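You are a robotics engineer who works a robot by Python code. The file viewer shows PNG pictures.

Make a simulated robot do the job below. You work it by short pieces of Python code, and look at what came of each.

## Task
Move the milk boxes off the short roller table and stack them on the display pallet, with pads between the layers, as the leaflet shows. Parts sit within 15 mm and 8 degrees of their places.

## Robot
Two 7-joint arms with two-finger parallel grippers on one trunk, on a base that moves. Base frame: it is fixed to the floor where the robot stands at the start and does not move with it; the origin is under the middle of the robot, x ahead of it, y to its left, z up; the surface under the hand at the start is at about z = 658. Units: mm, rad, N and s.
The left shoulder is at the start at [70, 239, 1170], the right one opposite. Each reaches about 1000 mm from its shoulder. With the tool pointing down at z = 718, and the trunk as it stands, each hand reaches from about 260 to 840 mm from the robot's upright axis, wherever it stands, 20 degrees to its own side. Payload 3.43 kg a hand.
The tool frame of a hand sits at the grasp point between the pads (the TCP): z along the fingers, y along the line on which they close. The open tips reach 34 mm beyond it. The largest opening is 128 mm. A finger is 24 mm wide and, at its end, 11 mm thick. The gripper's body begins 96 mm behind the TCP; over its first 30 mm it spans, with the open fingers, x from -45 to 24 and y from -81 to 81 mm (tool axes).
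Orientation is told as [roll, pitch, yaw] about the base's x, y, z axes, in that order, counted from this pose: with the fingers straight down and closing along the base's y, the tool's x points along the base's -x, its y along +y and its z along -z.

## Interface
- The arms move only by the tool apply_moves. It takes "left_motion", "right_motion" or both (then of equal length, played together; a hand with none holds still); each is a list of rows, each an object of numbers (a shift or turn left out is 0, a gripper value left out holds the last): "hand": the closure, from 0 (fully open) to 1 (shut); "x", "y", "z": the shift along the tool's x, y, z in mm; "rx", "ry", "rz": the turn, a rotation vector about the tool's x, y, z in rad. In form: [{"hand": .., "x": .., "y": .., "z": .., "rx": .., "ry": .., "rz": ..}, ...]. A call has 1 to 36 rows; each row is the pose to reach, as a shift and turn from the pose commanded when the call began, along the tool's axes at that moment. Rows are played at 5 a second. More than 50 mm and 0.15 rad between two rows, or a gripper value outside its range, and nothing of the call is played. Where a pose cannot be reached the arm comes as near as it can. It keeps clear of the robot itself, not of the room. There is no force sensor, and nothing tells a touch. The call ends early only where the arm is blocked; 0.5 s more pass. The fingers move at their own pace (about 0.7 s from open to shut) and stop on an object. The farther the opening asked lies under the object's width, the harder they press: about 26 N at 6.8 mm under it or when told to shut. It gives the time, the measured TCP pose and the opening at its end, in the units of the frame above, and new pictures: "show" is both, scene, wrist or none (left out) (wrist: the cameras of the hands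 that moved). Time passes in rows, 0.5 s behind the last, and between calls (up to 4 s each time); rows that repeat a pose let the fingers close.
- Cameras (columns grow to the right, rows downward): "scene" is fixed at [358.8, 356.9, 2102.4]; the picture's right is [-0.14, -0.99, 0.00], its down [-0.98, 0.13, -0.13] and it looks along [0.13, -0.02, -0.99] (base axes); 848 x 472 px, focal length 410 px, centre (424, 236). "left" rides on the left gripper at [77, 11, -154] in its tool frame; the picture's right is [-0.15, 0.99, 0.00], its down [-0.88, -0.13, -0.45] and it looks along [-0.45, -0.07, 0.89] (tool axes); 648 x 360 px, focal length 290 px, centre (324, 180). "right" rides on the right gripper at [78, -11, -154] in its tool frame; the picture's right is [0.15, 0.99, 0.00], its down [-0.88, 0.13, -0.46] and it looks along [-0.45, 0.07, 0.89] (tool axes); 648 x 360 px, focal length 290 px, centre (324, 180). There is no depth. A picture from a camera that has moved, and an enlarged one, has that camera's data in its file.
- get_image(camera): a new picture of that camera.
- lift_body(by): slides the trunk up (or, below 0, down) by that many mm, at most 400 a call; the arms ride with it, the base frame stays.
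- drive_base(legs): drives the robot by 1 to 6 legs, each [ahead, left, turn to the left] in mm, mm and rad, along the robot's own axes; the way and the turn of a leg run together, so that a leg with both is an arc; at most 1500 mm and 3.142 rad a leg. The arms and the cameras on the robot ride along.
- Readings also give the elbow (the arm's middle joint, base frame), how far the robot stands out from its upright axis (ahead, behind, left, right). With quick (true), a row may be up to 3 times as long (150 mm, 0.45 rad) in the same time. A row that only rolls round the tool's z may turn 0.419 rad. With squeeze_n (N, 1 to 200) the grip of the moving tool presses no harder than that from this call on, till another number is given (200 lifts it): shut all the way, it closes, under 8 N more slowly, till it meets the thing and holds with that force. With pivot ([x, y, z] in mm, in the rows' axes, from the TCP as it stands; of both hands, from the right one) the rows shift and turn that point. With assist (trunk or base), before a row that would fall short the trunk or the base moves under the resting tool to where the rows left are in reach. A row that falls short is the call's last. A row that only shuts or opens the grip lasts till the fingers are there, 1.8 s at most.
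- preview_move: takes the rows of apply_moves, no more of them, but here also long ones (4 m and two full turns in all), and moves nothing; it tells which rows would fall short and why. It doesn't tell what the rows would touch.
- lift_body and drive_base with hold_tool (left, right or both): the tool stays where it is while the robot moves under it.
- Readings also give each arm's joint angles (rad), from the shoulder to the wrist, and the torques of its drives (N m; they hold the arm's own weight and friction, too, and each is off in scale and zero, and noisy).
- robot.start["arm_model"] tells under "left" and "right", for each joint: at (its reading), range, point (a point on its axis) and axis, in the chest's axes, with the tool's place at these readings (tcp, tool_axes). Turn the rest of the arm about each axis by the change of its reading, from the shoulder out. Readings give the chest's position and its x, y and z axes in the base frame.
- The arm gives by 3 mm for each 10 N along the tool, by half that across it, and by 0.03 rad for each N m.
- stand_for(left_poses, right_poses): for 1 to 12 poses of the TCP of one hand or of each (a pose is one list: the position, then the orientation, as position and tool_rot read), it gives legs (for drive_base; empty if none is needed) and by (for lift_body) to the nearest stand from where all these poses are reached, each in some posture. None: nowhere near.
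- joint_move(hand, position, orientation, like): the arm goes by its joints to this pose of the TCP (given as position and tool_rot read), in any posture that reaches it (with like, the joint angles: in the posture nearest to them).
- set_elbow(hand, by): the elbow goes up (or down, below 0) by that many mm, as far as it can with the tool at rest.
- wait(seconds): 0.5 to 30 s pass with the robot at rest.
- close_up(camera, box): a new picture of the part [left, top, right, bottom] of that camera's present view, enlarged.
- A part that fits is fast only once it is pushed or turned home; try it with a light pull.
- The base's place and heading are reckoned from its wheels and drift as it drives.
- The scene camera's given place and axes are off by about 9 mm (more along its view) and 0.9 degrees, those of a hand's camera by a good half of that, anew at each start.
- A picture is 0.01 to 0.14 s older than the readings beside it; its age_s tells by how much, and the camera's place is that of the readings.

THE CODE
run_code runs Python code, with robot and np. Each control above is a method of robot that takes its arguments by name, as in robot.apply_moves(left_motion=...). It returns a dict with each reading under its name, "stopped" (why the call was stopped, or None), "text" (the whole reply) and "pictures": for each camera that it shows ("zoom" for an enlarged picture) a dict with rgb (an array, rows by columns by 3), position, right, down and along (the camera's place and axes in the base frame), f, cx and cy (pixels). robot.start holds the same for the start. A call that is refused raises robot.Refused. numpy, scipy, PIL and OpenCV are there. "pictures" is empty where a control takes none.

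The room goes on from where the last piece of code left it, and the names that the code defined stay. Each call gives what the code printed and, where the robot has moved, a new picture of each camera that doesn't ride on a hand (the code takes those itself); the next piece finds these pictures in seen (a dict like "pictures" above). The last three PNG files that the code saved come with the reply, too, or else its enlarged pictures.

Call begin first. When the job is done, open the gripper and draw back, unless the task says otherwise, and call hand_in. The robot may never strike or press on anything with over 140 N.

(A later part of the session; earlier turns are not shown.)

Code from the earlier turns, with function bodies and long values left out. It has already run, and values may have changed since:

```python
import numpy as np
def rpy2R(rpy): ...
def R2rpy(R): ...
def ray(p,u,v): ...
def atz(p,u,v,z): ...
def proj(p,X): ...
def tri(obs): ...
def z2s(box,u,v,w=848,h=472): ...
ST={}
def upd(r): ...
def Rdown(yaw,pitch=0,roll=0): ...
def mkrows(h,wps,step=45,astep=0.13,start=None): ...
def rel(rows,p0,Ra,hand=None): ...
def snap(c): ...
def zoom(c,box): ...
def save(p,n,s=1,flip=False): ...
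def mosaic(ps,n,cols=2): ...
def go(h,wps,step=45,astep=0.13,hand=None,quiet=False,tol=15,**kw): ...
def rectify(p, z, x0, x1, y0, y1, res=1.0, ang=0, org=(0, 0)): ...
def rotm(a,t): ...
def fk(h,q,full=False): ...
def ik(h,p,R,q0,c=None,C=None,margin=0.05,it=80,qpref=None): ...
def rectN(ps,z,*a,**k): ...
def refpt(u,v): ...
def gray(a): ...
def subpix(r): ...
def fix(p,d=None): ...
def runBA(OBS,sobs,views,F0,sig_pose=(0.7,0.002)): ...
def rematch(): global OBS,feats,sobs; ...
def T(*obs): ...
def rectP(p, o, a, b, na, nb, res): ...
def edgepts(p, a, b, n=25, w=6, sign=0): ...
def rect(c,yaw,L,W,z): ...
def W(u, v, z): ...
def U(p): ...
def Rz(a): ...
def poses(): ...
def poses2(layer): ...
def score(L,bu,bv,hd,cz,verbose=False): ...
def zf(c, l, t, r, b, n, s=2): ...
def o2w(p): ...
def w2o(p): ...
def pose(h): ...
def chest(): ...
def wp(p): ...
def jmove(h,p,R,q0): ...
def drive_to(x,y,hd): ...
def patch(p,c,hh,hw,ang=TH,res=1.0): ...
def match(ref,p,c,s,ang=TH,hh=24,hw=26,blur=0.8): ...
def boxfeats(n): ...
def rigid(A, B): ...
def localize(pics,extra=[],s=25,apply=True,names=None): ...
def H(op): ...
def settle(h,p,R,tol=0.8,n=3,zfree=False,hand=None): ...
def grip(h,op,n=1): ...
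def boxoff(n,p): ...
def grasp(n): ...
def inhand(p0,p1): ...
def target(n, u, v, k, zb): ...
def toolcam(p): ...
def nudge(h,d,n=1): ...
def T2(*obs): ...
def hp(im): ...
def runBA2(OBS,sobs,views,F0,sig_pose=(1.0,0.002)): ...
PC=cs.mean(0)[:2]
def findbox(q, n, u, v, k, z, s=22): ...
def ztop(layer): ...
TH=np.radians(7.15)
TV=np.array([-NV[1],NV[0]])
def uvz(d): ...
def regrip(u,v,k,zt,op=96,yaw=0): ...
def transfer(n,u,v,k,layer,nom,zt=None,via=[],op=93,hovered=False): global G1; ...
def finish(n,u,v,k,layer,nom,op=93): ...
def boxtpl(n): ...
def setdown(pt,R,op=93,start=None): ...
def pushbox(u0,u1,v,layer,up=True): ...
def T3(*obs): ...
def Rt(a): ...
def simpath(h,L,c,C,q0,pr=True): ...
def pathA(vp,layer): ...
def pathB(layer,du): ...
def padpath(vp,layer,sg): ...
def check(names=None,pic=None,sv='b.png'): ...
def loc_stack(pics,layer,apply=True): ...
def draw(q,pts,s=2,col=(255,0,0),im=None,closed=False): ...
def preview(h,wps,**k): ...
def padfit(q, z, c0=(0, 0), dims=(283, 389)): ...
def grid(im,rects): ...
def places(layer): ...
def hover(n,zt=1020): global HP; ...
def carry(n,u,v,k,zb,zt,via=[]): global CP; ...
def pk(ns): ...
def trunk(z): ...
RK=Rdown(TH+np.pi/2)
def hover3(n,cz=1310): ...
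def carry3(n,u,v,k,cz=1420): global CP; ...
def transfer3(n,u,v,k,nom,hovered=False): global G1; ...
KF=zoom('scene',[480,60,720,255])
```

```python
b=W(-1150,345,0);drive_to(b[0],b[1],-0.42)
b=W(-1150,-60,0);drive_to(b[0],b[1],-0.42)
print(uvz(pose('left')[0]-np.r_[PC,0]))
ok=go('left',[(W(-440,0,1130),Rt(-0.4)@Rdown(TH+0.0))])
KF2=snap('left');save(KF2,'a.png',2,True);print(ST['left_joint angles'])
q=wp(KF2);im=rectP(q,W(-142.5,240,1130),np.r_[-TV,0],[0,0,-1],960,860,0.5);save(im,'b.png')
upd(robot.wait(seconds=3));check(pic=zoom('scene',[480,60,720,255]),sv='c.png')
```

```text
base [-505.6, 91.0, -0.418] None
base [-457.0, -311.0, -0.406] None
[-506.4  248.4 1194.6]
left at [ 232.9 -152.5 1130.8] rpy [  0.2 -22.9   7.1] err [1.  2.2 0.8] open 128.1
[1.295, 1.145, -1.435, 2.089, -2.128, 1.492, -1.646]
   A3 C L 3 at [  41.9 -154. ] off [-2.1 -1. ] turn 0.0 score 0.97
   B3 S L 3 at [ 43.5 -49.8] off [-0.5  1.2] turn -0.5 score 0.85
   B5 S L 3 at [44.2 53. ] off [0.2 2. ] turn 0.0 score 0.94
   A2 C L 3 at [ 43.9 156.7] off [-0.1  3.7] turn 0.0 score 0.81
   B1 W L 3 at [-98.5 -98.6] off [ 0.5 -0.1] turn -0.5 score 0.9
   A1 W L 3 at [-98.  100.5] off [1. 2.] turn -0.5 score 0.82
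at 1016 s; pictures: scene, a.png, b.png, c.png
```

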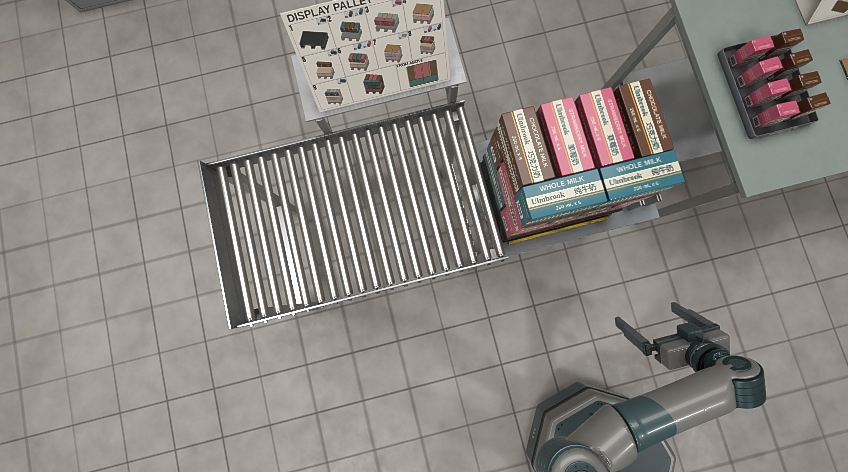

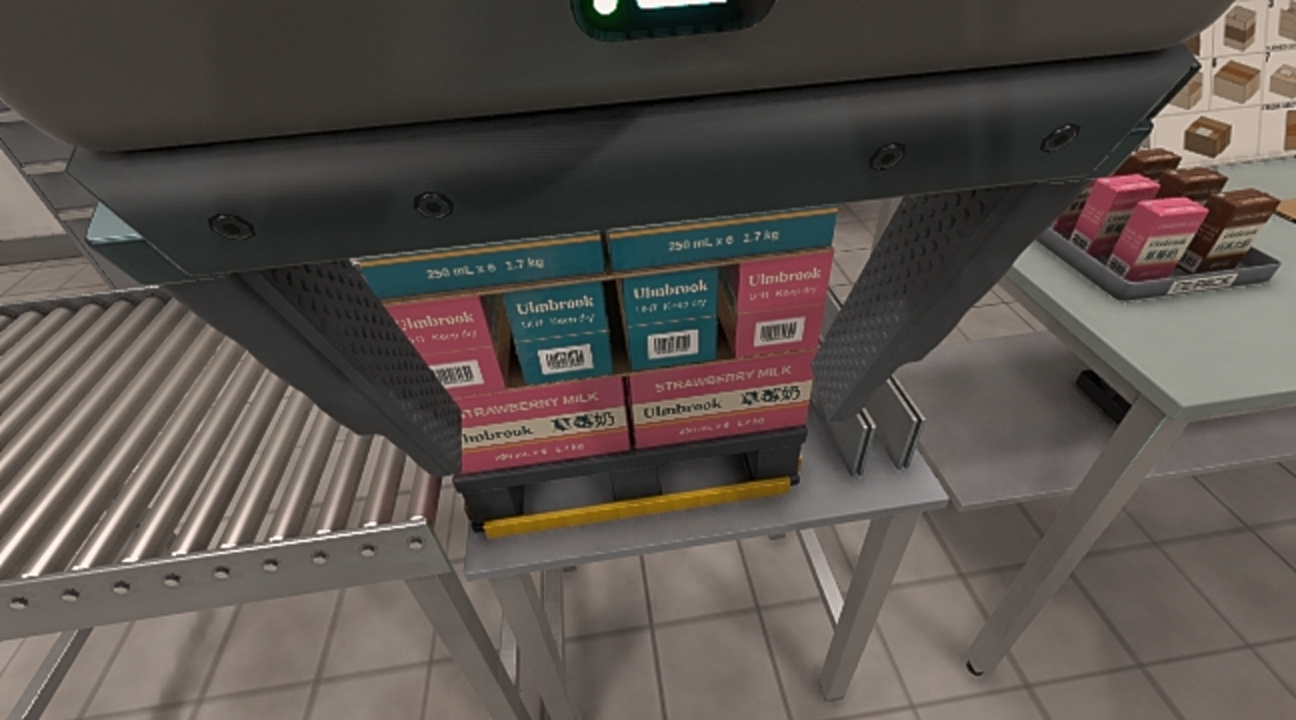

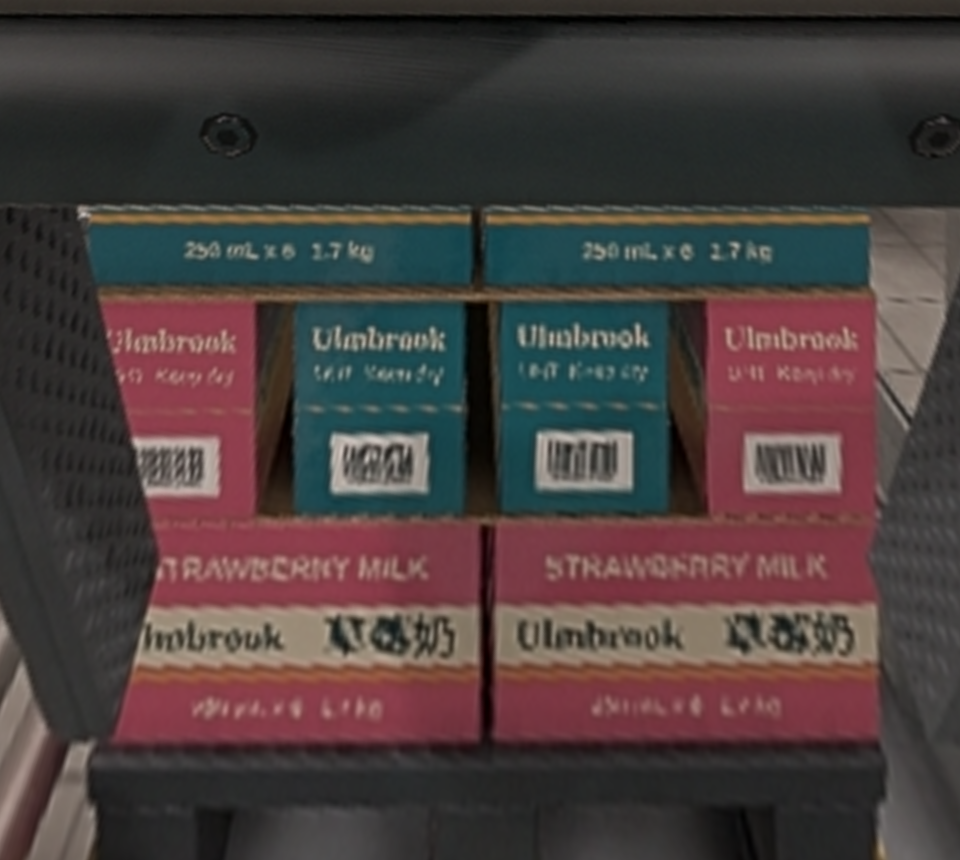

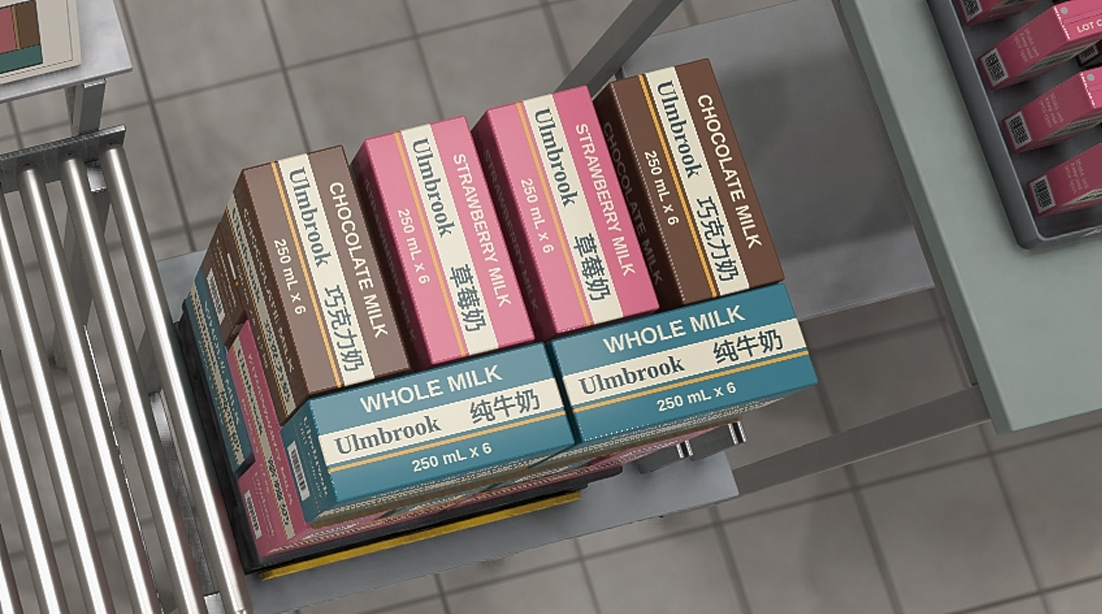

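Request:
hand_in()

```text
Handed in.
```

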